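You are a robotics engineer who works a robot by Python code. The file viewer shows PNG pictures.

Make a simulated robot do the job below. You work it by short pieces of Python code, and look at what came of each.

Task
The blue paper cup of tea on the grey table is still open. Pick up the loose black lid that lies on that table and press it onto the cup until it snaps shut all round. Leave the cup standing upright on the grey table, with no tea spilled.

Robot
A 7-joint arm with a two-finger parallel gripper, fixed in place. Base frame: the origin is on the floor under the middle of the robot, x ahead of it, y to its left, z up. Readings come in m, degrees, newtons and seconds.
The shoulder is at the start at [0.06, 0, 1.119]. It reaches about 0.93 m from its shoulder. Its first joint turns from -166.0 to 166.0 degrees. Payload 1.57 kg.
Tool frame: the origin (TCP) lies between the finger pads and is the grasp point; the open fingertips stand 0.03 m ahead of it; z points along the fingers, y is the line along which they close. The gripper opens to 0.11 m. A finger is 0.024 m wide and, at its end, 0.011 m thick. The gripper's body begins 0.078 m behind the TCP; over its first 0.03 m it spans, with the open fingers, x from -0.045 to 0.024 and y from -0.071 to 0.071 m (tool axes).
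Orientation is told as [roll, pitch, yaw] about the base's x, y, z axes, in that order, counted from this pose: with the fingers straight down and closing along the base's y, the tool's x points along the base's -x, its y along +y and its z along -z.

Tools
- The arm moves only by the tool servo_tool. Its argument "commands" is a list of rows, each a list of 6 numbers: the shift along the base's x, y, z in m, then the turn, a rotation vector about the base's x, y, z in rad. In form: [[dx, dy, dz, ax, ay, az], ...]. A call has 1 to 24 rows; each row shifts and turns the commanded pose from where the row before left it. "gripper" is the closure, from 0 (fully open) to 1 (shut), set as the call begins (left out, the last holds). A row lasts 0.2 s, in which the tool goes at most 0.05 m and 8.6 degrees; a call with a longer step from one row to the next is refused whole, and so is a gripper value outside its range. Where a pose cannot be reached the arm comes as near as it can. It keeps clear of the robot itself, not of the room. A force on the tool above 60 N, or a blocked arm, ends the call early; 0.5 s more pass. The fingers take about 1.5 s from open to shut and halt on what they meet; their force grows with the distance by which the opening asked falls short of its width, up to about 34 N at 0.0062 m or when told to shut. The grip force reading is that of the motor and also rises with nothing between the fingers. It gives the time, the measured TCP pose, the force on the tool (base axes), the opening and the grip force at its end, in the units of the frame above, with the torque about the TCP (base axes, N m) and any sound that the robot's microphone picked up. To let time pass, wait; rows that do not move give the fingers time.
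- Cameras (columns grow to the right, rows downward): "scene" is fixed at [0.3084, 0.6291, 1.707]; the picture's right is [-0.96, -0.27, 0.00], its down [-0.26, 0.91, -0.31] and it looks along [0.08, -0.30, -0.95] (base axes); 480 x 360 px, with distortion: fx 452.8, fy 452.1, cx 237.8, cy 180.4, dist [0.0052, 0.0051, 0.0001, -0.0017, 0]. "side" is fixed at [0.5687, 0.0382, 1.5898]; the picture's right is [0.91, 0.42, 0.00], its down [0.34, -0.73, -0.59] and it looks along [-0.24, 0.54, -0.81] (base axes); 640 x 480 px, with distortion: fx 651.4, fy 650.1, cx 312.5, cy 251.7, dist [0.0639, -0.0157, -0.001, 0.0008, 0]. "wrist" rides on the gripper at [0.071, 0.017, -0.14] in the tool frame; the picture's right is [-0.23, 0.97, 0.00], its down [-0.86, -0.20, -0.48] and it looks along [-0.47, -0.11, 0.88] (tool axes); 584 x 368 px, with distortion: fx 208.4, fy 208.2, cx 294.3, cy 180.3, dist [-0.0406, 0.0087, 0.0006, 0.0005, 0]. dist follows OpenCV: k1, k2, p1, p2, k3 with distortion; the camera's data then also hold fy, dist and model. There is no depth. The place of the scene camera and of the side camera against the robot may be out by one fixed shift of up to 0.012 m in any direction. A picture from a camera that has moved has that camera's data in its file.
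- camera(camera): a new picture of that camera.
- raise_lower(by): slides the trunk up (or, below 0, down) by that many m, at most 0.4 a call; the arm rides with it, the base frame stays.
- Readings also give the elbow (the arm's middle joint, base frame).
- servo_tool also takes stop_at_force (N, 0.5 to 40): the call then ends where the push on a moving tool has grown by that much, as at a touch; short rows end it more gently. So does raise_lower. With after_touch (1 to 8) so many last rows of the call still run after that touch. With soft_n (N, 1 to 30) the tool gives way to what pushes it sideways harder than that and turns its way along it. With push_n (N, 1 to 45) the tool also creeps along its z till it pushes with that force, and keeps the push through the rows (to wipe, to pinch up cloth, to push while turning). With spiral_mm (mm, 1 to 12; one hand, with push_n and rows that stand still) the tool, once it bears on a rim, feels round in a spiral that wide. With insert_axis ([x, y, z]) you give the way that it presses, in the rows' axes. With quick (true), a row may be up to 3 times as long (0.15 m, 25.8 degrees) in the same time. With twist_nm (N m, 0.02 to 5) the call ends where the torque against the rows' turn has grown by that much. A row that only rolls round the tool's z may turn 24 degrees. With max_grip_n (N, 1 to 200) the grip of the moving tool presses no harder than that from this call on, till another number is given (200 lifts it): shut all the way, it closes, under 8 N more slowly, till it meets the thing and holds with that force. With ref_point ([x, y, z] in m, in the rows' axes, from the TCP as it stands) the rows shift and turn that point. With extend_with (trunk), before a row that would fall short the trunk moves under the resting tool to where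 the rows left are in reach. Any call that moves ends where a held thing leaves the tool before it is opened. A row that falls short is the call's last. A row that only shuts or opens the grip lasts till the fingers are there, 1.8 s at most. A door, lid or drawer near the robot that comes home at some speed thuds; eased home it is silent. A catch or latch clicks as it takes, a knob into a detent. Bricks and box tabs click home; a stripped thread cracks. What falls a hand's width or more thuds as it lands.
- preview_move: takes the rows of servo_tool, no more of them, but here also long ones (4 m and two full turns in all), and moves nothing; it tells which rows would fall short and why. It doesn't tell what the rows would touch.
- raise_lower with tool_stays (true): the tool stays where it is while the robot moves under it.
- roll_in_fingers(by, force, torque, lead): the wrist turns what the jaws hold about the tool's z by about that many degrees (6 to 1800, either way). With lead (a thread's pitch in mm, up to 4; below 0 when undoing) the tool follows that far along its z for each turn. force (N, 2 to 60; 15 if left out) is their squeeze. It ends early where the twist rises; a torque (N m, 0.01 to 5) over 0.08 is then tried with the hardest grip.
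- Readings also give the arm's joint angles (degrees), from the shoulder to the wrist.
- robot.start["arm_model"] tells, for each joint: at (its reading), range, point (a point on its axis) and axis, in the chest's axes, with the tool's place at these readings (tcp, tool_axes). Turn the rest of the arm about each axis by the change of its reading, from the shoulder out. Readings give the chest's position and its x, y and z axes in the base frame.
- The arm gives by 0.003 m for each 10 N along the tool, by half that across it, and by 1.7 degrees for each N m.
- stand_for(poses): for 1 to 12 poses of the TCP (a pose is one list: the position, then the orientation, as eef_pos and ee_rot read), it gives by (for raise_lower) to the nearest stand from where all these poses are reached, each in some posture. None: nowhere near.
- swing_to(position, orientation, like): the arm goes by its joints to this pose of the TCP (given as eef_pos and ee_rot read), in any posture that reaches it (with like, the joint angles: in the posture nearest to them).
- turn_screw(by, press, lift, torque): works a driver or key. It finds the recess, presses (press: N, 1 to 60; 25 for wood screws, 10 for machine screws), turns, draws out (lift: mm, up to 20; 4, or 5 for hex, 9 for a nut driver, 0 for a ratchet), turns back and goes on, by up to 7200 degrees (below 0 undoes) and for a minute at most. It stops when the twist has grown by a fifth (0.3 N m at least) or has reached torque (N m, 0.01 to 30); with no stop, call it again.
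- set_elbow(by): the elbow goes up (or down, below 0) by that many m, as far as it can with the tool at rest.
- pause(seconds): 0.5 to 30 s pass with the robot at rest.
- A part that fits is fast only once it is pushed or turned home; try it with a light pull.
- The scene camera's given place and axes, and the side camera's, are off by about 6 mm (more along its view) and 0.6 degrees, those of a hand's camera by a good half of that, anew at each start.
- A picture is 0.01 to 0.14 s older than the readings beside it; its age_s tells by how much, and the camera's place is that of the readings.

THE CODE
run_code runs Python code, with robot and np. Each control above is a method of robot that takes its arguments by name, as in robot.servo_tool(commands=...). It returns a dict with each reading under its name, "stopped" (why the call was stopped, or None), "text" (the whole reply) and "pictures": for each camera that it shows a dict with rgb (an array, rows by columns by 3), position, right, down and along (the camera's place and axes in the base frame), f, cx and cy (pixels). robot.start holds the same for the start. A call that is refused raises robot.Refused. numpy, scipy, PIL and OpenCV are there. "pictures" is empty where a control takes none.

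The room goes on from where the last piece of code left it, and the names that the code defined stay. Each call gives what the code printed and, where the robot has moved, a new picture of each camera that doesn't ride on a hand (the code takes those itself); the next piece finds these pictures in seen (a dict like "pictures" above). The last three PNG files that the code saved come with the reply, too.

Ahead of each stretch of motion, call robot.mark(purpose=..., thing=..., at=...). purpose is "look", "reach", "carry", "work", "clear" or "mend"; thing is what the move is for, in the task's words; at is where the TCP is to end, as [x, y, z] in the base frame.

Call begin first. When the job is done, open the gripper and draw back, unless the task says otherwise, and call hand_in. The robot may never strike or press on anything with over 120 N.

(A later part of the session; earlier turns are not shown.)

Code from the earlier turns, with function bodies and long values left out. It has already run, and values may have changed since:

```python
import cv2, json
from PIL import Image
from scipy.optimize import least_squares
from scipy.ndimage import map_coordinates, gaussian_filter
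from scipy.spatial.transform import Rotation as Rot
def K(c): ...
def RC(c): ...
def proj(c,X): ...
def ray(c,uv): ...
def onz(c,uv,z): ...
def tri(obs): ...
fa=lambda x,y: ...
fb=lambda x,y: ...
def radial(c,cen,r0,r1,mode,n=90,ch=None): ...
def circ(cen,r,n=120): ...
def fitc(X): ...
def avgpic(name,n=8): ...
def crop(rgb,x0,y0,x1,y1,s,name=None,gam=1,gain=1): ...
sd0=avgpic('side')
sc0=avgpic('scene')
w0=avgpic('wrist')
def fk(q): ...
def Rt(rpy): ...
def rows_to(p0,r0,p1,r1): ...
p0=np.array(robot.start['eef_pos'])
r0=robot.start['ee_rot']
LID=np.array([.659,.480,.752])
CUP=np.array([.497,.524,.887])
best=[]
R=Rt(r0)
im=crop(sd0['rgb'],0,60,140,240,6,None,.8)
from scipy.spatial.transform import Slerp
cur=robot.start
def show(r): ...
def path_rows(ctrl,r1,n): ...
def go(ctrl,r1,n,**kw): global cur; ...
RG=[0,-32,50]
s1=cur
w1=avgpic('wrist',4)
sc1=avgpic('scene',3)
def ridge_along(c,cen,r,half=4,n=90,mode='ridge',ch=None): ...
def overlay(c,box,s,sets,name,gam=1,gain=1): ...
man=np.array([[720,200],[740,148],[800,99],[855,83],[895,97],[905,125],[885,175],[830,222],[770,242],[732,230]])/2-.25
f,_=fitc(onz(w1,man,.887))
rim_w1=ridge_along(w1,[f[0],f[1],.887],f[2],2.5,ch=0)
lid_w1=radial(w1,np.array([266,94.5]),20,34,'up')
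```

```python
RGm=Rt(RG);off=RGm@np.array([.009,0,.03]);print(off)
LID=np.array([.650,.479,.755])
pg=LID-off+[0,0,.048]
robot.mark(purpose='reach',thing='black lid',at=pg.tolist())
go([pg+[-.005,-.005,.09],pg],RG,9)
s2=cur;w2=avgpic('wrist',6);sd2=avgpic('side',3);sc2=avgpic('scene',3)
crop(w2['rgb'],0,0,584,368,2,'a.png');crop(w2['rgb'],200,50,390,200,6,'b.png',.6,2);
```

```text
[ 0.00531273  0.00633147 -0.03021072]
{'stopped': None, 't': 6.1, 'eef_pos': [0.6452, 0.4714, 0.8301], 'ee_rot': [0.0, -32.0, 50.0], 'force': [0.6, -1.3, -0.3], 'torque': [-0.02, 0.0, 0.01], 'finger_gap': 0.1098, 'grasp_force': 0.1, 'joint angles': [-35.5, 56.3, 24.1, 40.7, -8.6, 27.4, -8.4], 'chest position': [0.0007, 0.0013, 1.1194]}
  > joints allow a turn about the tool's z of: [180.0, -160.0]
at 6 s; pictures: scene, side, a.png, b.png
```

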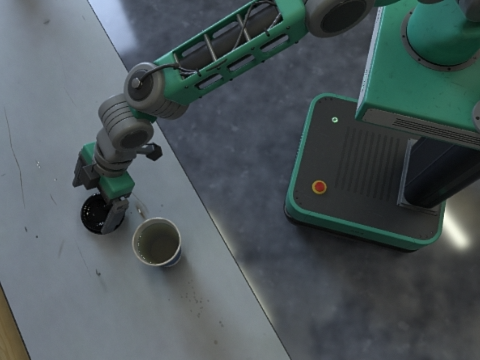

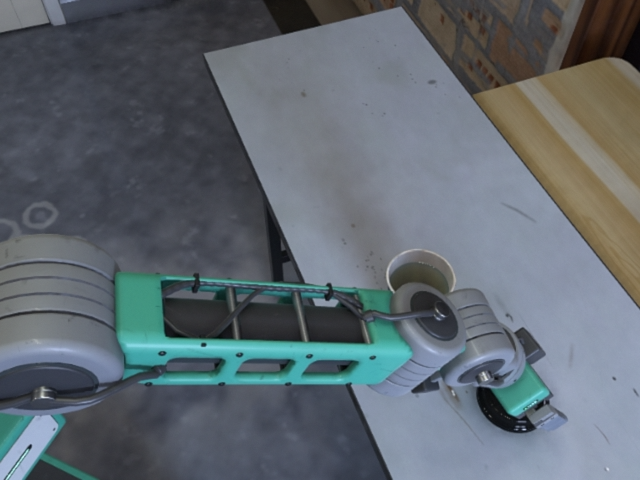

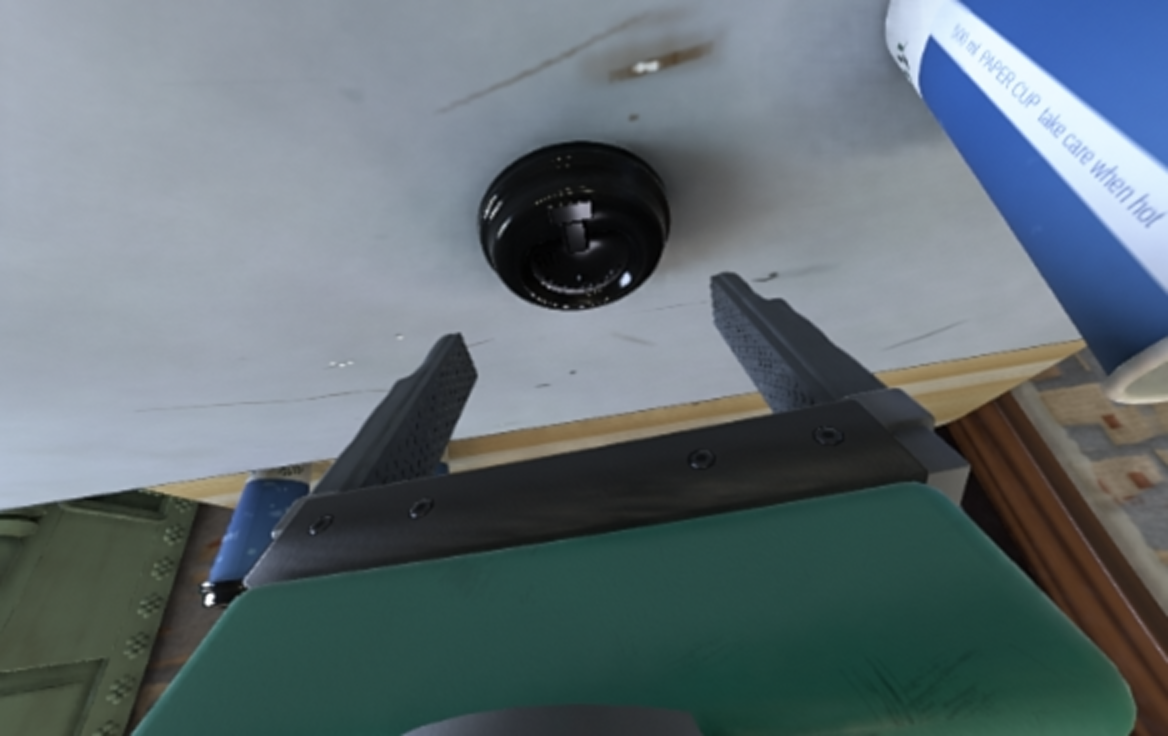

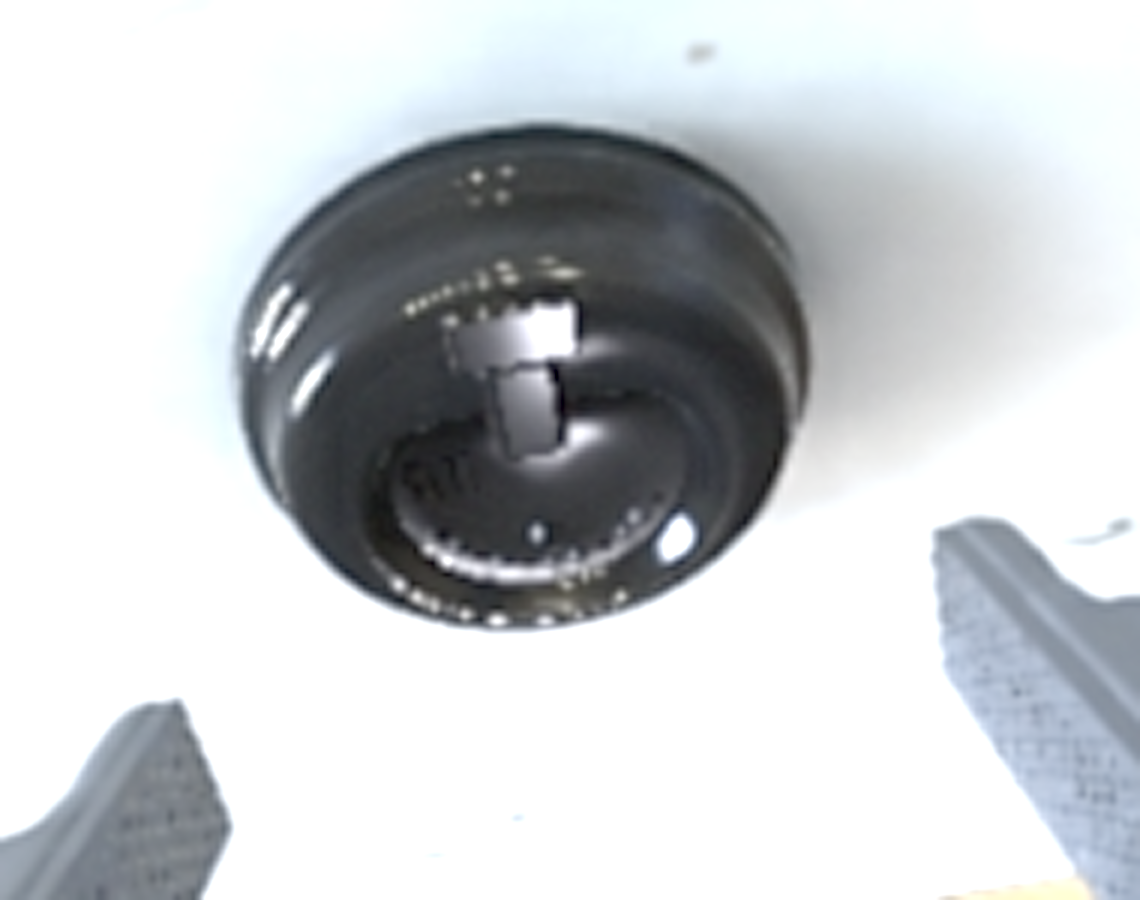

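```python
def blob(c,uv,sign=-1,rad=3):
    g=c['rgb'].astype(float).mean(2);d=sign*(gaussian_filter(g,.8)-gaussian_filter(g,4))
    u=np.array(uv,float)
    for _ in range(6):
        yy,xx=np.mgrid[0:g.shape[0],0:g.shape[1]];m=np.exp(-((xx-u[0])**2+(yy-u[1])**2)/(2*(rad/1.5)**2))
        w=np.clip(d,0,None)**2*m*(m>.05);u=np.array([(w*xx).sum(),(w*yy).sum()])/w.sum()
    return u
h=lambda x,y:(x/2-.25,y/2-.25)
cams={'sc':sc0,'sd':sd0,'w1':w1,'w2':w2}
F={'dot':(-1,{'sc':fa(498,298),'sd':fb(533,809),'w1':h(558,123),'w2':h(633,118)}),
 'spot':(-1,{'sc':fa(714,248),'sd':fb(286,828),'w1':h(571,11)}),
 'stain':(1,{'sc':fa(556,287),'sd':fb(465,815),'w1':h(561,97),'w2':h(647,67)}),
 'mark':(-1,{'sc':fa(274,724),'sd':fb(738,426),'w1':h(666,224),'w2':h(772,275)}),
 'far':(-1,{'sc':(26,229),'sd':(614,378),'w1':h(542,301),'w2':h(572,372)}),
 'wh':(1,{'sd':(607,469),'w1':h(383,288),'w2':h(341,364)})}
OB={}
for n,(s,o) in F.items():
    OB[n]={k:blob(cams[k],uv,s) for k,uv in o.items()}
    print(n,{k:np.round(OB[n][k]-o[k],1) for k in o})
    if 'w2' in o: print('   wrist only',tri([(cams[k],OB[n][k]) for k in('w1','w2')]))
lid_w2=radial(w2,np.array([287.,112]),36,54,'up')
lid_a=radial(sc0,fa(301,300),18,27,'up');lid_b=radial(sd0,fb(765,845),29,42,'up')
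rim_a=radial(sc0,fa(676,500),19,28,'ridge');rim_b=radial(sd0,fb(306,240),24,38,'ridge',ch=0)
def fing(s,c):
    R=Rt(s['ee_rot']);g=s['finger_gap']/2
    return proj(c,[np.array(s['eef_pos'])+R@np.array([x,sy*y,.03]) for sy in(-1,1) for x in(-.012,.012) for y in(g,g+.011)])
overlay(sc1,(80,90,200,225),8,[(fing(s1,sc1),(255,0,0))],'a.png',.7)
overlay(sc2,(60,130,170,245),8,[(fing(s2,sc2),(255,0,0))],'b.png',.7)
overlay(w2,(200,50,390,200),6,[(fing(s2,w2),(255,0,0)),(lid_w2,(255,0,0))],'c.png',.8)
```

```text
dot {'sc': array([0.3, 0. ]), 'sd': array([-0. ,  0.1]), 'w1': array([-0. , -0.1]), 'w2': array([ 0. , -0.4])}
   wrist only (array([0.5951547 , 0.46709335, 0.74833224]), [array([0. , 0.3]), array([ 0. , -0.6])])
spot {'sc': array([0. , 0.2]), 'sd': array([-0.2,  0.1]), 'w1': array([-0.2,  0.1])}
stain {'sc': array([-0.2,  0.2]), 'sd': array([ 0.2, -0.3]), 'w1': array([ 0.2, -0.1]), 'w2': array([ 1.3, -0.4])}
   wrist only (array([0.57740796, 0.45727312, 0.751676  ]), [array([0.1, 0.3]), array([-0.1, -0.6])])
mark {'sc': array([-0.6,  0.6]), 'sd': array([0.3, 0.1]), 'w1': array([0.3, 0.1]), 'w2': array([0.2, 0.2])}
   wrist only (array([0.61512139, 0.60852505, 0.75060017]), [array([0., 0.]), array([ 0., -0.])])
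far {'sc': array([-0.5, -0.1]), 'sd': array([-0.2,  0.2]), 'w1': array([ 0. , -0.2]), 'w2': array([ 0.2, -0. ])}
   wrist only (array([0.77059154, 0.56805724, 0.75165097]), [array([-0.1,  0. ]), array([ 0.2, -0.1])])
wh {'sd': array([ 0.5, -0.4]), 'w1': array([0.7, 0.2]), 'w2': array([0.6, 0.4])}
   wrist only (array([0.82793078, 0.41535519, 0.75571338]), [array([-0.2, -0.1]), array([0.3, 0.1])])
at 6 s; pictures: a.png, b.png, c.png
```

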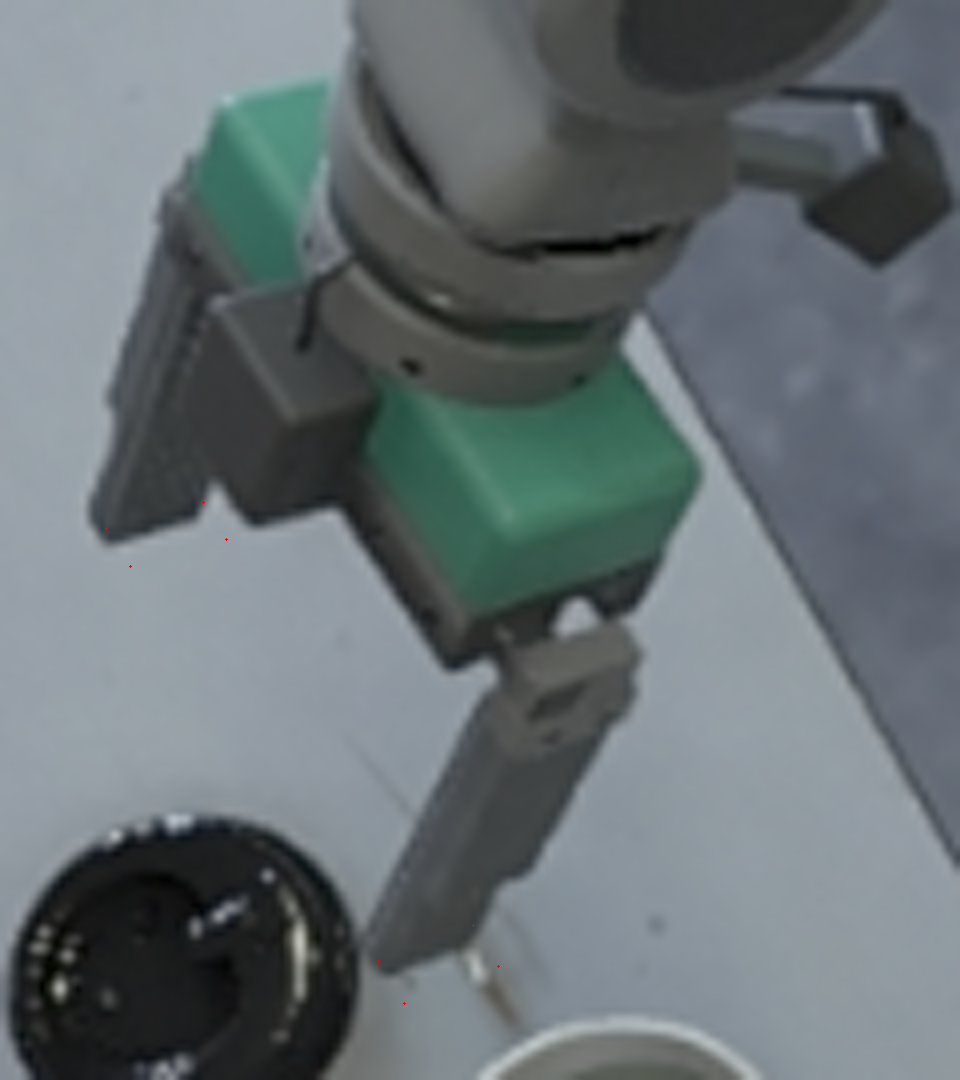

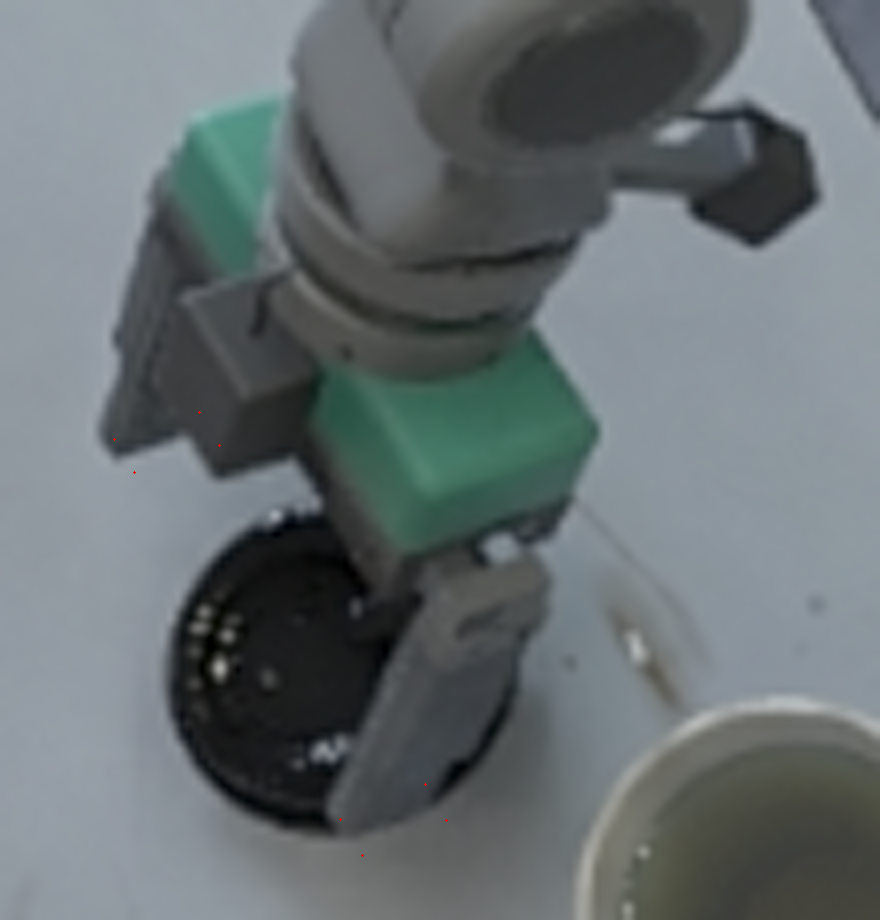

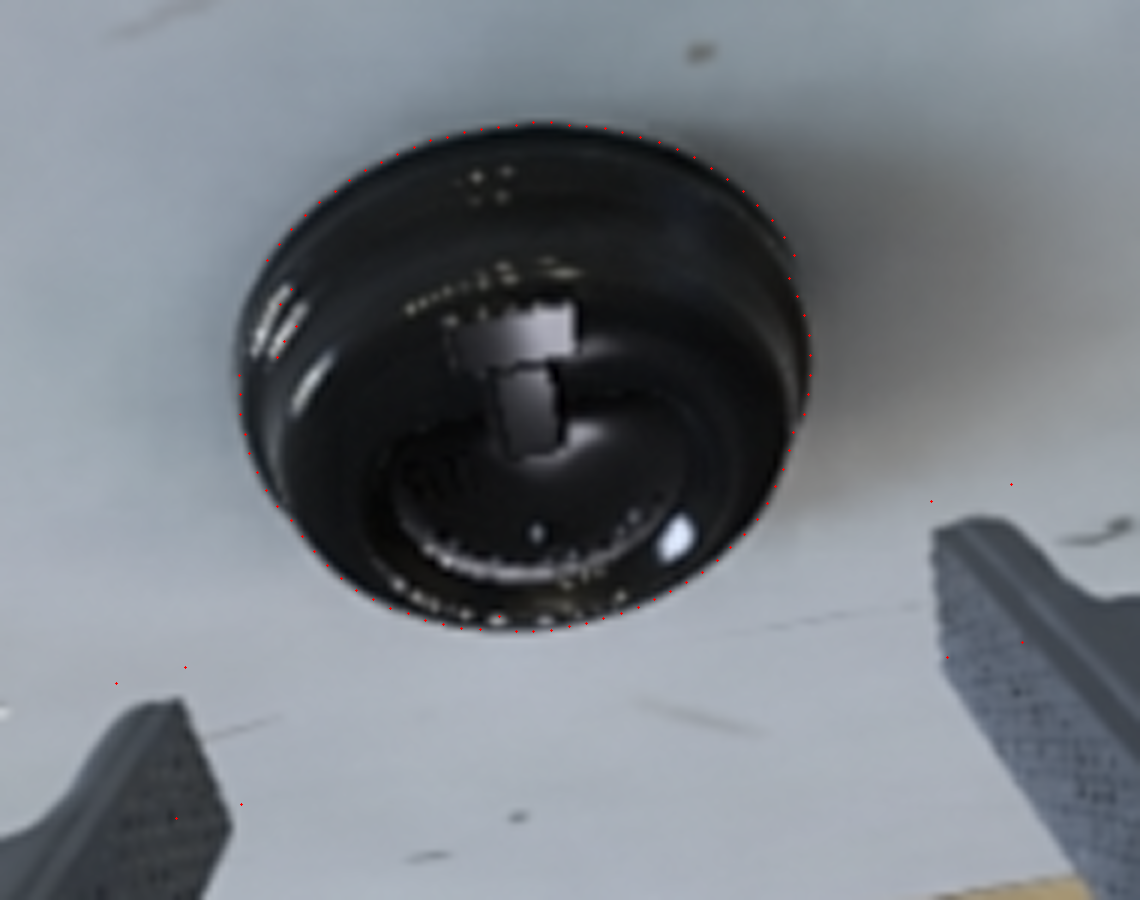

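```python
def corr(c,d,hand=False,e=None):
    c=dict(c);M=RC(c);U,_,V=np.linalg.svd(M);M=U@V
    pos=c['position']+M.T@d[:3];M=Rot.from_rotvec(d[3:]).as_matrix()@M
    if e is not None:
        pos=pos+e[:3];M=M@Rot.from_rotvec(e[3:]).as_matrix().T
    c['position']=pos;c['right'],c['down'],c['along']=M;return c
def sil(c,U,cen,prof):
    D=[]
    for z,r in prof:
        X=onz(c,U,cen[2]+z);D.append(np.linalg.norm(X[:,:2]-cen[:2],axis=1)-r)
    return np.min(D,0)
cf=lambda x,y:np.array([200+(x+.5)/6-.5,50+(y+.5)/6-.5])
FW=[((1,-1),cf(182,697)),((-1,-1),cf(234,826)),((1,1),cf(932,528)),((-1,1),cf(943,668))]
def tp(s,v): return np.array(s['eef_pos'])+Rt(s['ee_rot'])@np.array(v)
names=list(OB)
def unpack(x):
    d={'dw':x[0:6],'dsc':x[6:12],'dsd':x[12:18],'zt':x[18],'cup':x[19:22],'rc':x[22],'lid':x[23:25],'prof':x[25:29],'fw':x[29],'e1':x[30:36],'e2':x[36:42],'fz':x[42],'pts':x[43:].reshape(-1,2)};return d
def res(x,verbose=False):
    d=unpack(x);C={'sc':corr(sc0,d['dsc']),'sd':corr(sd0,d['dsd']),'w1':corr(w1,d['dw'],e=d['e1']),'w2':corr(w2,d['dw'],e=d['e2'])}
    r={}
    r['prior']=np.r_[d['dw'][:3]/.003,d['dw'][3:]/.006,d['dsc'][:3]/.008,d['dsc'][3:]/.01,d['dsd'][:3]/.008,d['dsd'][3:]/.01,d['e1'][:3]/.0004,d['e1'][3:]/.0015,d['e2'][:3]/.0004,d['e2'][3:]/.0015,(d['fz']-.03)/.0007]
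    r['pts']=np.concatenate([(proj(C[k],[*d['pts'][i],d['zt']])[0]-u)/(.25 if n not in('stain','wh') else .6) for i,n in enumerate(names) for k,u in OB[n].items()])
    r['rim']=np.concatenate([sil(C[k],U[::3],d['cup'],[(0,d['rc'])])/.0005 for k,U in(('sc',rim_a),('sd',rim_b),('w1',rim_w1))])
    r1,h1,r2,h2=d['prof'];pr=[(0,r1),(h1/2,r1),(h1,r1),(h2,r2),(h2-.003,r2+.0005)]
    r['lid']=np.concatenate([sil(C[k],U[::2],np.r_[d['lid'],d['zt']],pr)/s for k,U,s in(('sc',lid_a,.0008),('sd',lid_b,.0008),('w1',lid_w1,.0008),('w2',lid_w2,.0005))])
    r['fw']=np.concatenate([(proj(corr(w2,d['dw']),tp(s2,[a*d['fw'],b*.0549,d['fz']]))[0]-u)/.5 for (a,b),u in FW])
    r['fs']=np.r_[proj(C['sc'],tp(s1,[-d['fw'],-.0549,d['fz']]))[0]-[80+108/8-.44,90+547/8-.44],proj(C['sc'],tp(s2,[-d['fw'],-.0549,d['fz']]))[0]-[60+116/8-.44,130+459/8-.44],proj(C['sd'],tp(robot.start,[-d['fw'],.0549,d['fz']]))[0]-[615/6-.42,60+545/6-.42],proj(C['sd'],tp(robot.start,[d['fw'],.0549,d['fz']]))[0]-[520/6-.42,60+510/6-.42]]/.7
    if verbose: print({k:round(float(np.sqrt(np.median(v**2))),2) for k,v in r.items()},np.round(r['fw'],1),np.round(r['fs'],1))
    return np.concatenate(list(r.values()))
x0=np.r_[np.zeros(18),.751,.49,.525,.887,.043,.652,.48,.047,.005,.04,.02,.011,np.zeros(12),.03,np.concatenate([onz(sd0,OB[n]['sd'],.751)[0,:2] for n in names])]
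S=least_squares(res,x0,loss='soft_l1',x_scale=.001);res(S.x,True);B=unpack(S.x)
sg=unpack(np.sqrt(np.diag(np.linalg.inv(S.jac.T@S.jac))))
for k in B:
    if k!='pts':print(k,np.round(B[k],4),'+-',np.round(sg[k],4))
```

```text
{'prior': 0.41, 'pts': 0.48, 'rim': 0.2, 'lid': 0.29, 'fw': 0.61, 'fs': 0.29} [ 0.4 -0.3  0.7 -0.9 -1.4  0.1 -0.1  1.6] [ 0.5 -0.1  0.1 -0.6 -0.7 -0.3 -0.2  0.2]
dw [-0.0008 -0.0024 -0.0002 -0.0042 -0.0061 -0.0057] +- [0.0006 0.0008 0.0009 0.0032 0.0028 0.0024]
dsc [ 0.0037  0.006  -0.0033 -0.0014 -0.0026 -0.0028] +- [0.0025 0.0042 0.0028 0.0046 0.0027 0.004 ]
dsd [-0.0017 -0.0012  0.0006 -0.0035  0.0115 -0.0063] +- [0.0036 0.003  0.0016 0.0035 0.0041 0.0015]
zt 0.749 +- 0.0014
cup [0.4874 0.5264 0.8847] +- [0.0006 0.0009 0.0013]
rc 0.0434 +- 0.0002
lid [0.6493 0.4815] +- [0.001  0.0008]
prof [0.0474 0.002  0.0403 0.0182] +- [0.0002 0.001  0.0004 0.0006]
fw 0.0112 +- 0.0003
e1 [ 0.0002 -0.0002  0.0003 -0.0005 -0.0012 -0.0002] +- [0.0005 0.0004 0.0004 0.0014 0.0019 0.0014]
e2 [-0.001   0.     -0.0002  0.0003  0.0018  0.0005] +- [0.0008 0.0004 0.0004 0.0014 0.0026 0.0014]
fz 0.0298 +- 0.0007
at 6 s; pictures: none, as the robot has not moved
```

```python
er=np.array([np.cos(np.radians(50)),np.sin(np.radians(50)),0]);et=np.array([-er[1],er[0],0]);ez=np.array([0,0,1.])
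g=np.r_[B['lid'],.7835]-.0075*er
robot.mark(purpose='reach',thing='black lid',at=g.tolist());print(g)
go([g],RG,9,stop_at_force=4)
s3=cur;w3=avgpic('wrist',6);sd3=avgpic('side',3);sc3=avgpic('scene',3)
crop(w3['rgb'],0,0,584,368,2,'a.png');crop(w3['rgb'],200,70,390,220,6,'b.png',.7,1.3);
```

```text
[0.6444358  0.47575087 0.7835    ]
{'stopped': None, 't': 8.5, 'eef_pos': [0.6446, 0.4767, 0.7859], 'ee_rot': [0.0, -32.0, 50.0], 'force': [0.2, 1.0, -0.2], 'torque': [-0.03, 0.03, -0.01], 'finger_gap': 0.1098, 'grasp_force': 0.1, 'joint angles': [-35.9, 63.2, 23.0, 37.1, -8.2, 25.3, -8.5], 'chest position': [0.0008, 0.0013, 1.1194]}
  > joints allow a turn about the tool's z of: [180.0, -160.0]
at 9 s; pictures: scene, side, a.png, b.png
```

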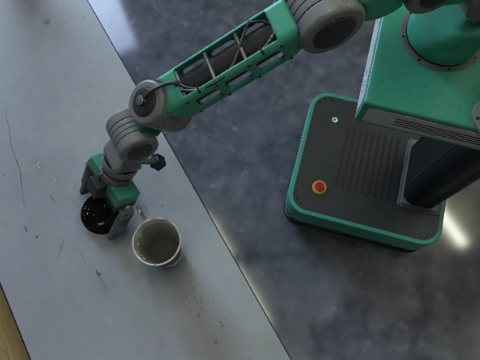

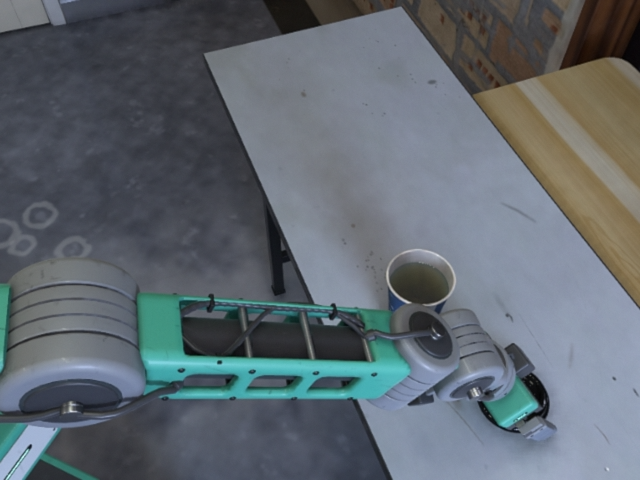

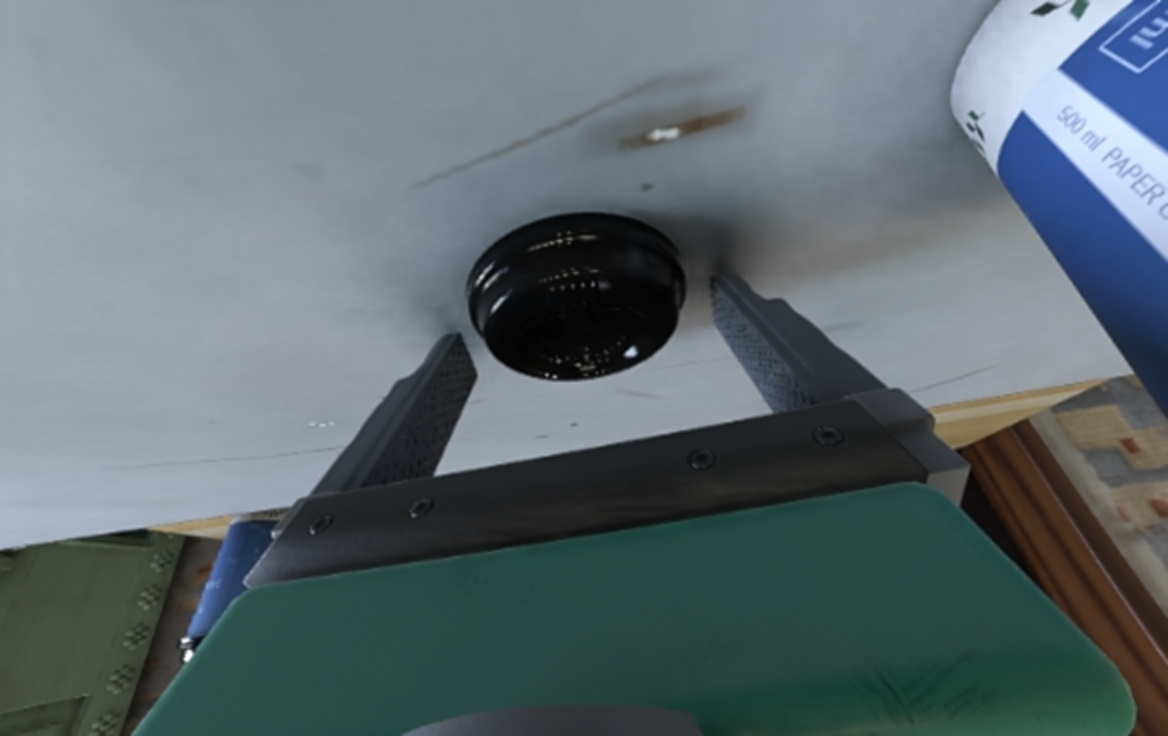

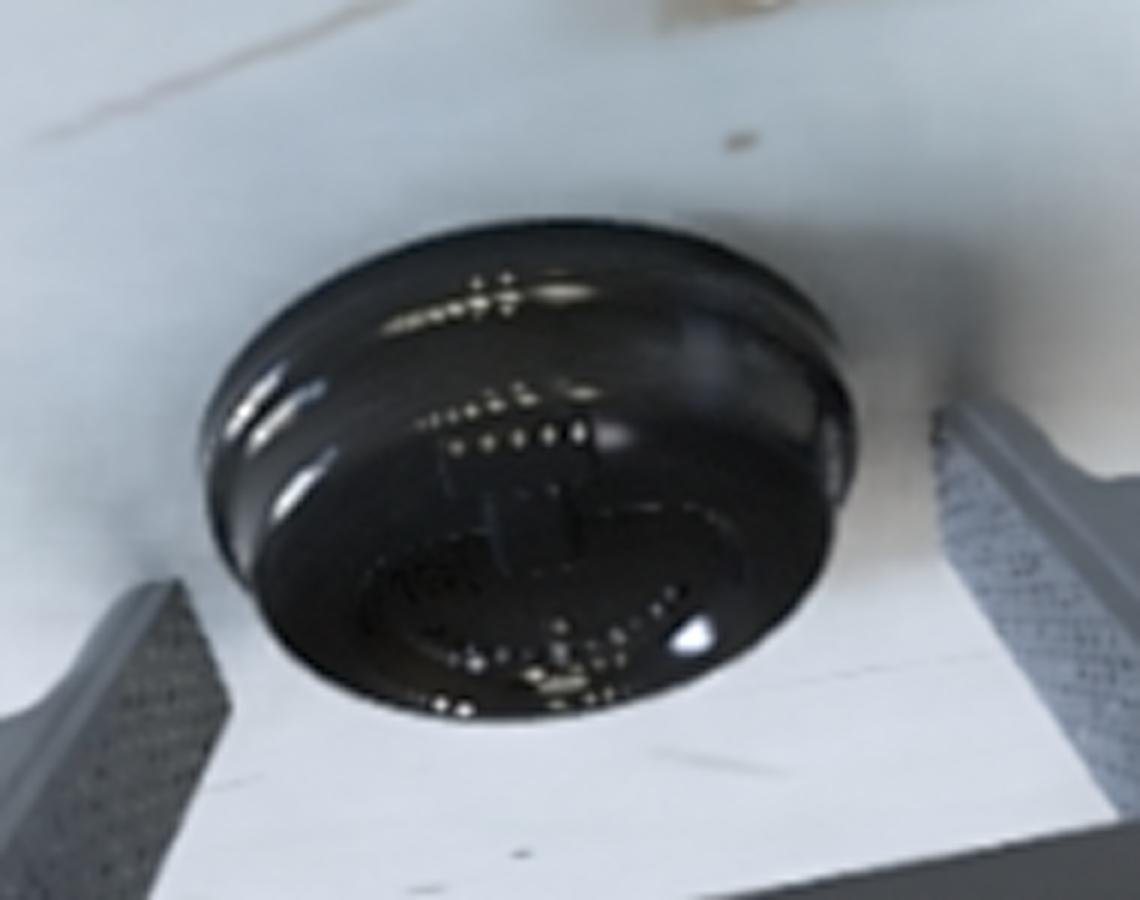

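```python
cmd=np.array([.6444,.4771,.7851])
cams['w3']=w3
for n,uv in dict(dot=h(647,187),stain=h(663,133),far=h(574,424),wh=h(321,425)).items(): OB[n]['w3']=blob(w3,uv,F[n][0])
lid_w3=radial(w3,np.array([288.,148]),39,58,'up')
W={'w1':w1,'w2':w2,'w3':w3};LIDS={'sc':(lid_a,.0008),'sd':(lid_b,.0008),'w1':(lid_w1,.0008),'w2':(lid_w2,.0005),'w3':(lid_w3,.0005)}
RIMS={'sc':rim_a,'sd':rim_b,'w1':rim_w1}
def bundle(B):
    B={k:np.atleast_1d(v).astype(float) for k,v in B.items()}
    for k in W:B.setdefault('e'+k[1:],np.zeros(6))
    keys=list(B);sh=[B[k].shape for k in keys];ix=np.cumsum([0]+[B[k].size for k in keys])
    up=lambda x:{k:(x[a:b].reshape(s) if s!=(1,) else x[a]) for k,s,a,b in zip(keys,sh,ix,ix[1:])}
    def res(x,verbose=False):
        d=up(x);C={'sc':corr(sc0,d['dsc']),'sd':corr(sd0,d['dsd'])}
        for k in W:C[k]=corr(W[k],d['dw'],e=d['e'+k[1:]])
        r={}
        r['prior']=np.r_[d['dw'][:3]/.003,d['dw'][3:]/.006,d['dsc'][:3]/.008,d['dsc'][3:]/.01,d['dsd'][:3]/.008,d['dsd'][3:]/.01,(d['fz']-.03)/.0007]
        r['e']=np.concatenate([d['e'+k[1:]]/np.repeat([.0005,.0015],3) for k in W])
        r['pts']=np.concatenate([(proj(C[k],[*d['pts'][i],d['zt']])[0]-u)/(.25 if n not in('stain','wh') else .8) for i,n in enumerate(names) for k,u in OB[n].items()])
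        r['rim']=np.concatenate([sil(C[k],U[::3],d['cup'],[(0,d['rc'])])/.0005 for k,U in RIMS.items()])
        r1,h1,r2,h2=d['prof'];pr=[(0,r1),(h1/2,r1-.0005),(h1,r1-.001),(h2,r2),(h2-.003,r2+.0005)]
        r['lid']=np.concatenate([sil(C[k],U[::2],np.r_[d['lid'],d['zt']],pr)/s for k,(U,s) in LIDS.items()])
        r['fw']=np.concatenate([(proj(corr(w2,d['dw']),tp(s2,[a*d['fw'],b*.0549,d['fz']]))[0]-u)/.5 for (a,b),u in FW])
        r['fs']=np.r_[proj(C['sc'],tp(s1,[-d['fw'],-.0549,d['fz']]))[0]-[80+108/8-.44,90+547/8-.44],proj(C['sc'],tp(s2,[-d['fw'],-.0549,d['fz']]))[0]-[60+116/8-.44,130+459/8-.44],proj(C['sd'],tp(robot.start,[-d['fw'],.0549,d['fz']]))[0]-[615/6-.42,60+545/6-.42],proj(C['sd'],tp(robot.start,[d['fw'],.0549,d['fz']]))[0]-[520/6-.42,60+510/6-.42]]/.7
        if verbose: print({k:round(float(np.sqrt(np.median(v**2))),2) for k,v in r.items()})
        return np.concatenate(list(r.values()))
    S=least_squares(res,np.concatenate([B[k].ravel() for k in keys]),loss='soft_l1',x_scale=.001);res(S.x,True);B=up(S.x)
    sg=up(np.sqrt(np.diag(np.linalg.inv(S.jac.T@S.jac))))
    for k in B:
        if k!='pts':print(k,np.round(B[k],4),'+-',np.round(sg[k],4))
    return B
B['prof'][1]=.005
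B=bundle(B)
L=np.r_[B['lid'],B['zt']];cn=tp(s3,[.012,0,.03]);print('lid - corner',(L-cn)@er,(L-cn)@et,(L-cn)[2])
c3=corr(w3,B['dw'],e=B['e3'])
overlay(w3,(200,70,390,220),6,[(proj(c3,circ(L,B['prof'][0])),(255,0,0)),(proj(c3,circ(L+ez*B['prof'][1],B['prof'][0]-.001)),(0,255,0)),(proj(c3,circ(L+ez*B['prof'][3],B['prof'][2])),(0,200,255))],'a.png',.6,1.5)
```

```text
{'prior': 0.42, 'e': 0.42, 'pts': 0.41, 'rim': 0.23, 'lid': 0.26, 'fw': 0.61, 'fs': 0.38}
dw [-0.0006 -0.0027 -0.0004 -0.0027 -0.0056 -0.0057] +- [0.0006 0.0007 0.0009 0.0026 0.0026 0.0023]
dsc [ 0.0044  0.0067 -0.0039 -0.0021 -0.0015 -0.0039] +- [0.0025 0.0041 0.0028 0.0045 0.0027 0.0039]
dsd [-0.0021 -0.0006 -0.     -0.0042  0.0107 -0.0062] +- [0.0037 0.003  0.0016 0.0035 0.0041 0.0015]
zt 0.7493 +- 0.0012
cup [0.4878 0.5265 0.8848] +- [0.0007 0.0009 0.0012]
rc 0.0434 +- 0.0002
lid [0.6497 0.4814] +- [0.0009 0.0008]
prof [0.0473 0.0059 0.0398 0.019 ] +- [0.0002 0.0006 0.0003 0.0004]
fw 0.0113 +- 0.0003
e1 [ 0.0007 -0.0003  0.0005 -0.0007 -0.0013 -0.0001] +- [0.0007 0.0004 0.0006 0.0015 0.0018 0.0013]
e2 [-0.0006  0.      0.      0.0006  0.0004  0.0005] +- [0.0006 0.0004 0.0004 0.0015 0.0014 0.0013]
fz 0.0297 +- 0.0007
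e3 [-0.0008 -0.     -0.0004 -0.      0.0012  0.0001] +- [0.0007 0.0004 0.0005 0.0014 0.0019 0.0013]
lid - corner 0.001201406648947131 -0.0008892113994655387 -0.004833823701300366
at 9 s; pictures: a.png
```

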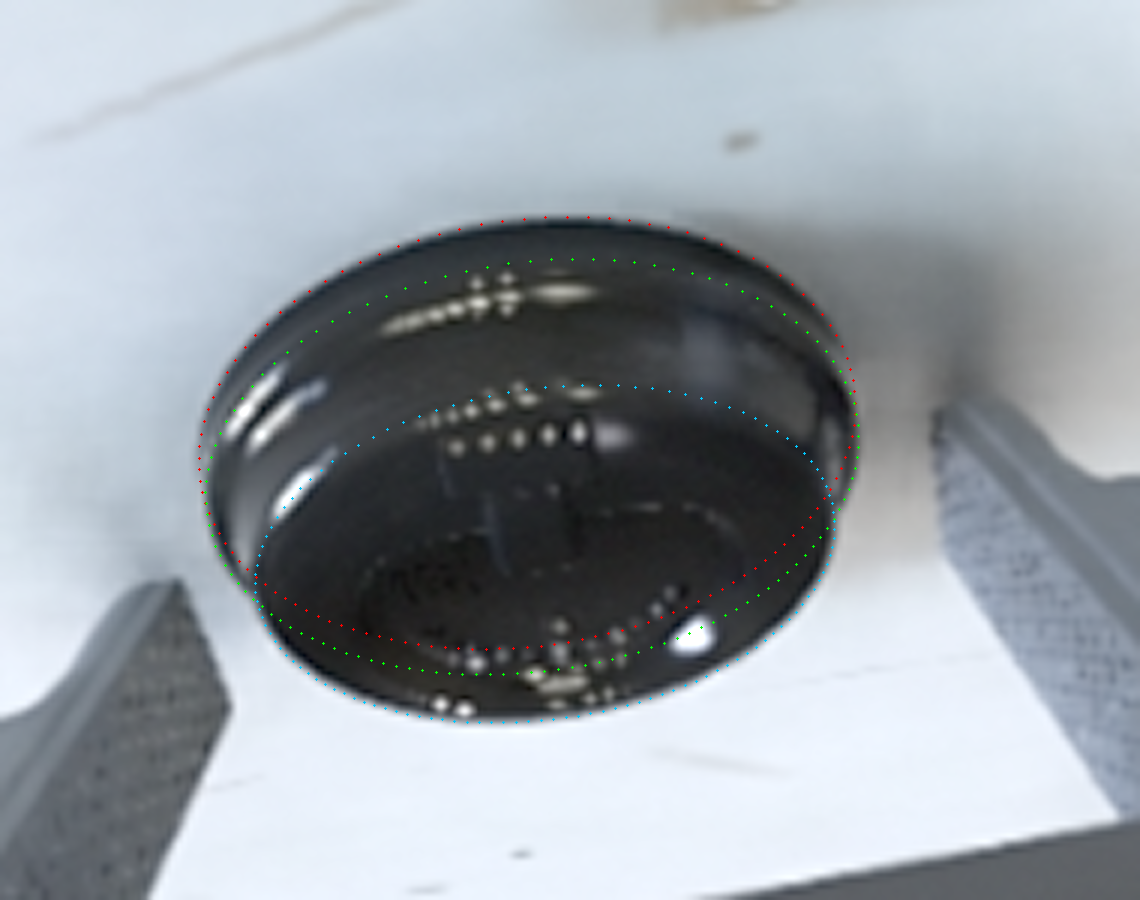

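```python
def step(rows,**kw):
    global cur,cmd
    rows=[list(map(float,r))+[0.]*(6-len(r)) for r in rows]
    cur=robot.servo_tool(commands=rows,**kw);show(cur)
    cmd=cmd+np.sum(rows,0)[:3] if not cur['stopped'] else np.array(cur['eef_pos'])
    return cur
d=-.0038*ez-.0008*et-.0003*er
robot.mark(purpose='reach',thing='black lid',at=(np.array(cur['eef_pos'])+d).tolist())
step([d/4]*4,stop_at_force=3)
step([[0,0,0]]*3,gripper=.19,max_grip_n=10)
s4=cur;w4=avgpic('wrist',6)
crop(w4['rgb'],200,70,390,220,6,'b.png',.7,1.3);
```

```text
{'stopped': None, 't': 9.6, 'eef_pos': [0.6446, 0.4775, 0.7815], 'ee_rot': [0.0, -32.1, 50.1], 'force': [0.2, 0.2, -0.1], 'torque': [-0.01, -0.01, 0.0], 'finger_gap': 0.1098, 'grasp_force': 0.0, 'joint angles': [-36.0, 63.9, 22.8, 36.6, -8.2, 25.2, -8.5], 'chest position': [0.0008, 0.0013, 1.1194]}
  > joints allow a turn about the tool's z of: [180.0, -160.0]
{'stopped': None, 't': 11.6, 'eef_pos': [0.6448, 0.4778, 0.7814], 'ee_rot': [-0.5, -31.8, 50.3], 'force': [-0.1, -0.9, 0.9], 'torque': [0.03, 0.03, 0.01], 'finger_gap': 0.0959, 'grasp_force': 9.2, 'joint angles': [-36.1, 64.2, 22.6, 36.4, -7.8, 25.5, -8.7], 'chest position': [0.0007, 0.0013, 1.1194]}
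  > mean force: [-0.13, -0.27, 0.14]
  > joints allow a turn about the tool's z of: [180.0, -160.0]
at 12 s; pictures: scene, side, b.png
```

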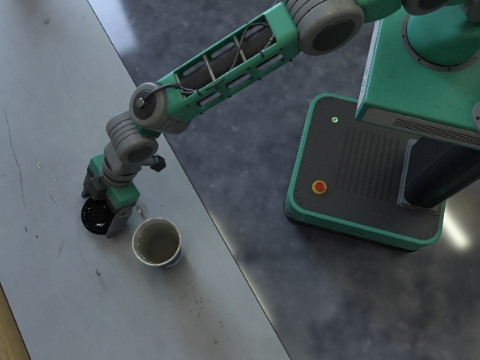

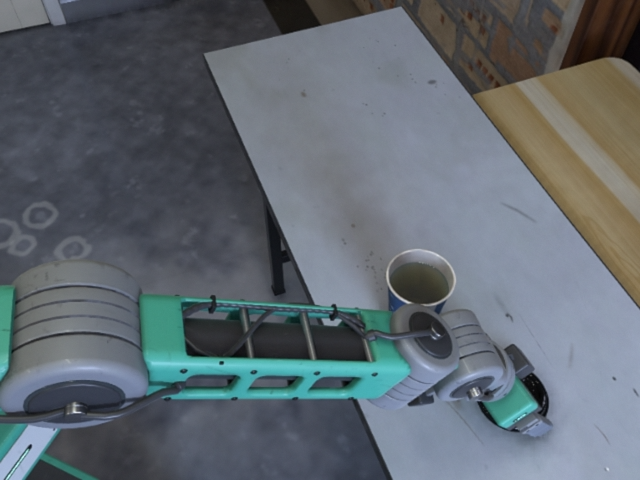

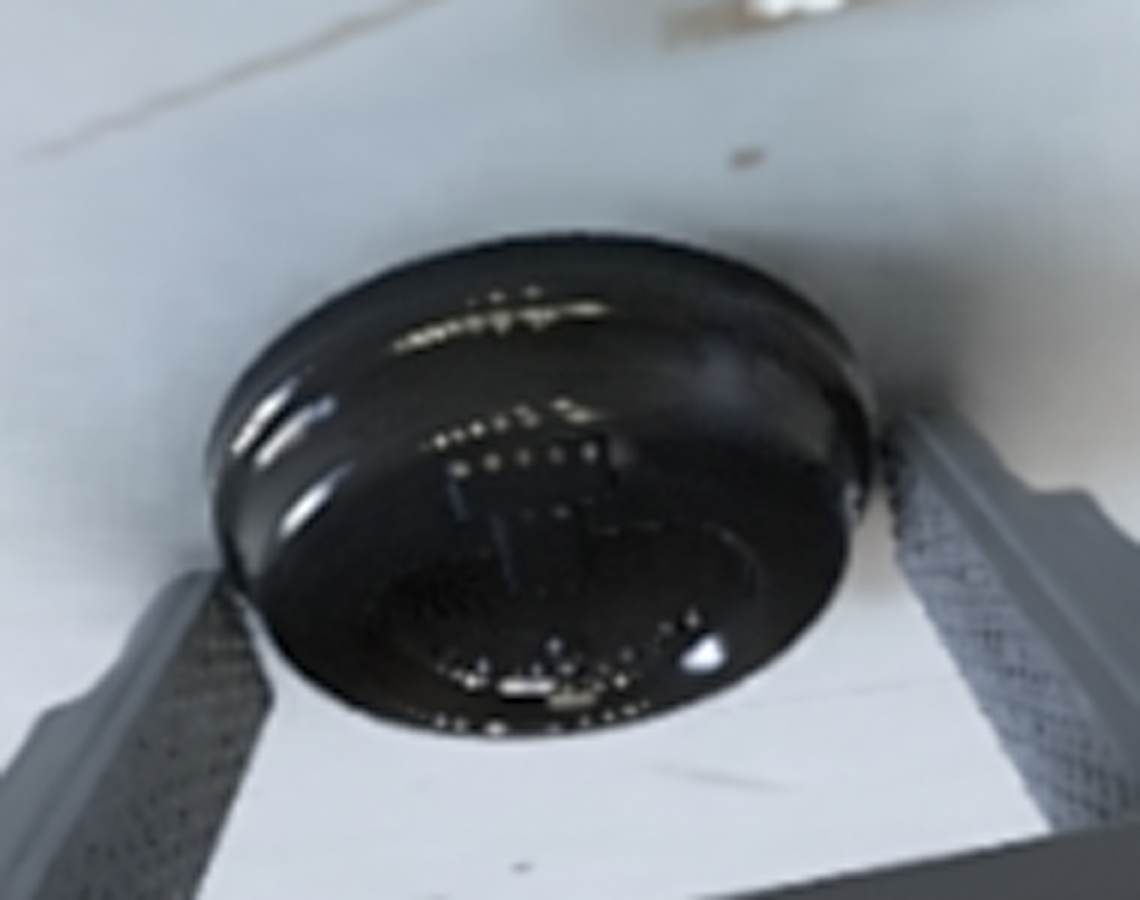

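```python
def lidfit(c,U,x0,fixtilt=False):
    r1,h1,r2,h2=B['prof'];pr=[(0,r1),(h1/2,r1-.0005),(h1,r1-.001),(h2,r2),(h2-.003,r2+.0005)]
    d=ray(c,U)
    def f(x):
        n=ez+x[3]*er+x[4]*et;n/=np.linalg.norm(n);D=[]
        for z,r in pr:
            o=x[:3]+z*n;X=c['position']+d*(((o-c['position'])@n)/(d@n))[:,None];D.append(np.linalg.norm(X-o,axis=1)-r)
        return np.r_[np.min(D,0)/.0004,x[3:]*(1e4 if fixtilt else 1)]
    s=least_squares(f,np.r_[x0,0,0],loss='cauchy',x_scale=[.001]*3+[.01]*2)
    return s.x[:3],np.degrees(s.x[3:]),np.median(abs(s.fun))
lid_w4=radial(w4,np.array([290.,151]),39,57,'up')
c4=corr(w4,B['dw'],e=B['e3'])
print(lidfit(c3,lid_w3,L));print(lidfit(c4,lid_w4,L));L4=lidfit(c4,lid_w4,L,True)[0];print(L4)
Lt=Rt(s4['ee_rot']).T@(L4-s4['eef_pos']);print('lid in tool',Lt)
hov=B['cup']+[0,0,.022]-RGm@Lt;print(hov)
def go(ctrl,n,rv=(0,0,0),dry=False,**kw):
    pts=[cmd]+[np.array(c,float) for c in ctrl]
    def bez(s):
        q=pts
        while len(q)>1:q=[a+(b-a)*s for a,b in zip(q,q[1:])]
        return q[0]
    u=np.linspace(0,1,n+1);s=np.clip(.2*u+.8*(1-np.cos(np.pi*u))/2,0,1)
    if dry: return np.array([bez(a) for a in s])
    return step([[*(bez(b)-bez(a)),*(np.array(rv)*(b-a))] for a,b in zip(s,s[1:])],**kw)
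ctrl=[cmd+[0,0,.13],cmd+[0,0,.23],hov+[0.01,0,.05],hov]
pp=go(ctrl,18,dry=True)
cl=[(round(np.linalg.norm((p-hov)[:2])-.106,3),round(p[2]-.033-.887,3)) for p in pp];print(cl)
assert all(max(a,b)>.015 for a,b in cl)
robot.mark(purpose='carry',thing='black lid',at=hov.tolist())
go(ctrl,18)
s5=cur;w5=avgpic('wrist',6);sd5=avgpic('side',3);sc5=avgpic('scene',4)
crop(w5['rgb'],0,0,584,368,2,'a.png');crop(w5['rgb'],200,50,390,220,6,'b.png',.7,1.3);crop(sc5['rgb'],110,190,210,290,8,'c.png',.7,1.3);
```

```text
(array([0.6497827 , 0.48147416, 0.74917299]), array([-0.15922145, -0.08279276]), np.float64(0.25277285559747487))
(array([0.64929942, 0.48285866, 0.74932976]), array([-0.19901898, -0.13391327]), np.float64(0.23263022432153285))
[0.64911078 0.48270234 0.74951875]
lid in tool [1.12540791e-02 8.12065574e-05 3.05347158e-02]
[0.48356736 0.52138312 0.93869829]
[(np.float64(0.061), np.float64(-0.139)), (np.float64(0.061), np.float64(-0.13)), (np.float64(0.061), np.float64(-0.115)), (np.float64(0.061), np.float64(-0.095)), (np.float64(0.06), np.float64(-0.071)), (np.float64(0.057), np.float64(-0.045)), (np.float64(0.052), np.float64(-0.019)), (np.float64(0.043), np.float64(0.006)), (np.float64(0.029), np.float64(0.026)), (np.float64(0.012), np.float64(0.042)), (np.float64(-0.009), np.float64(0.051)), (np.float64(-0.032), np.float64(0.055)), (np.float64(-0.053), np.float64(0.054)), (np.float64(-0.072), np.float64(0.049)), (np.float64(-0.087), np.float64(0.042)), (np.float64(-0.097), np.float64(0.035)), (np.float64(-0.102), np.float64(0.028)), (np.float64(-0.105), np.float64(0.022)), (np.float64(-0.106), np.float64(0.019))]
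{'stopped': None, 't': 15.7, 'eef_pos': [0.4848, 0.5204, 0.9387], 'ee_rot': [-0.5, -31.9, 50.3], 'force': [0.2, 0.0, -0.1], 'torque': [0.0, -0.01, -0.01], 'finger_gap': 0.0959, 'grasp_force': 9.2, 'joint angles': [-51.2, 23.8, 32.6, 66.9, 1.0, 24.9, 0.4], 'chest position': [0.0007, 0.0012, 1.1194]}
  > joints allow a turn about the tool's z of: [170.0, -170.0]
at 16 s; pictures: scene, side, a.png, b.png, c.png
```

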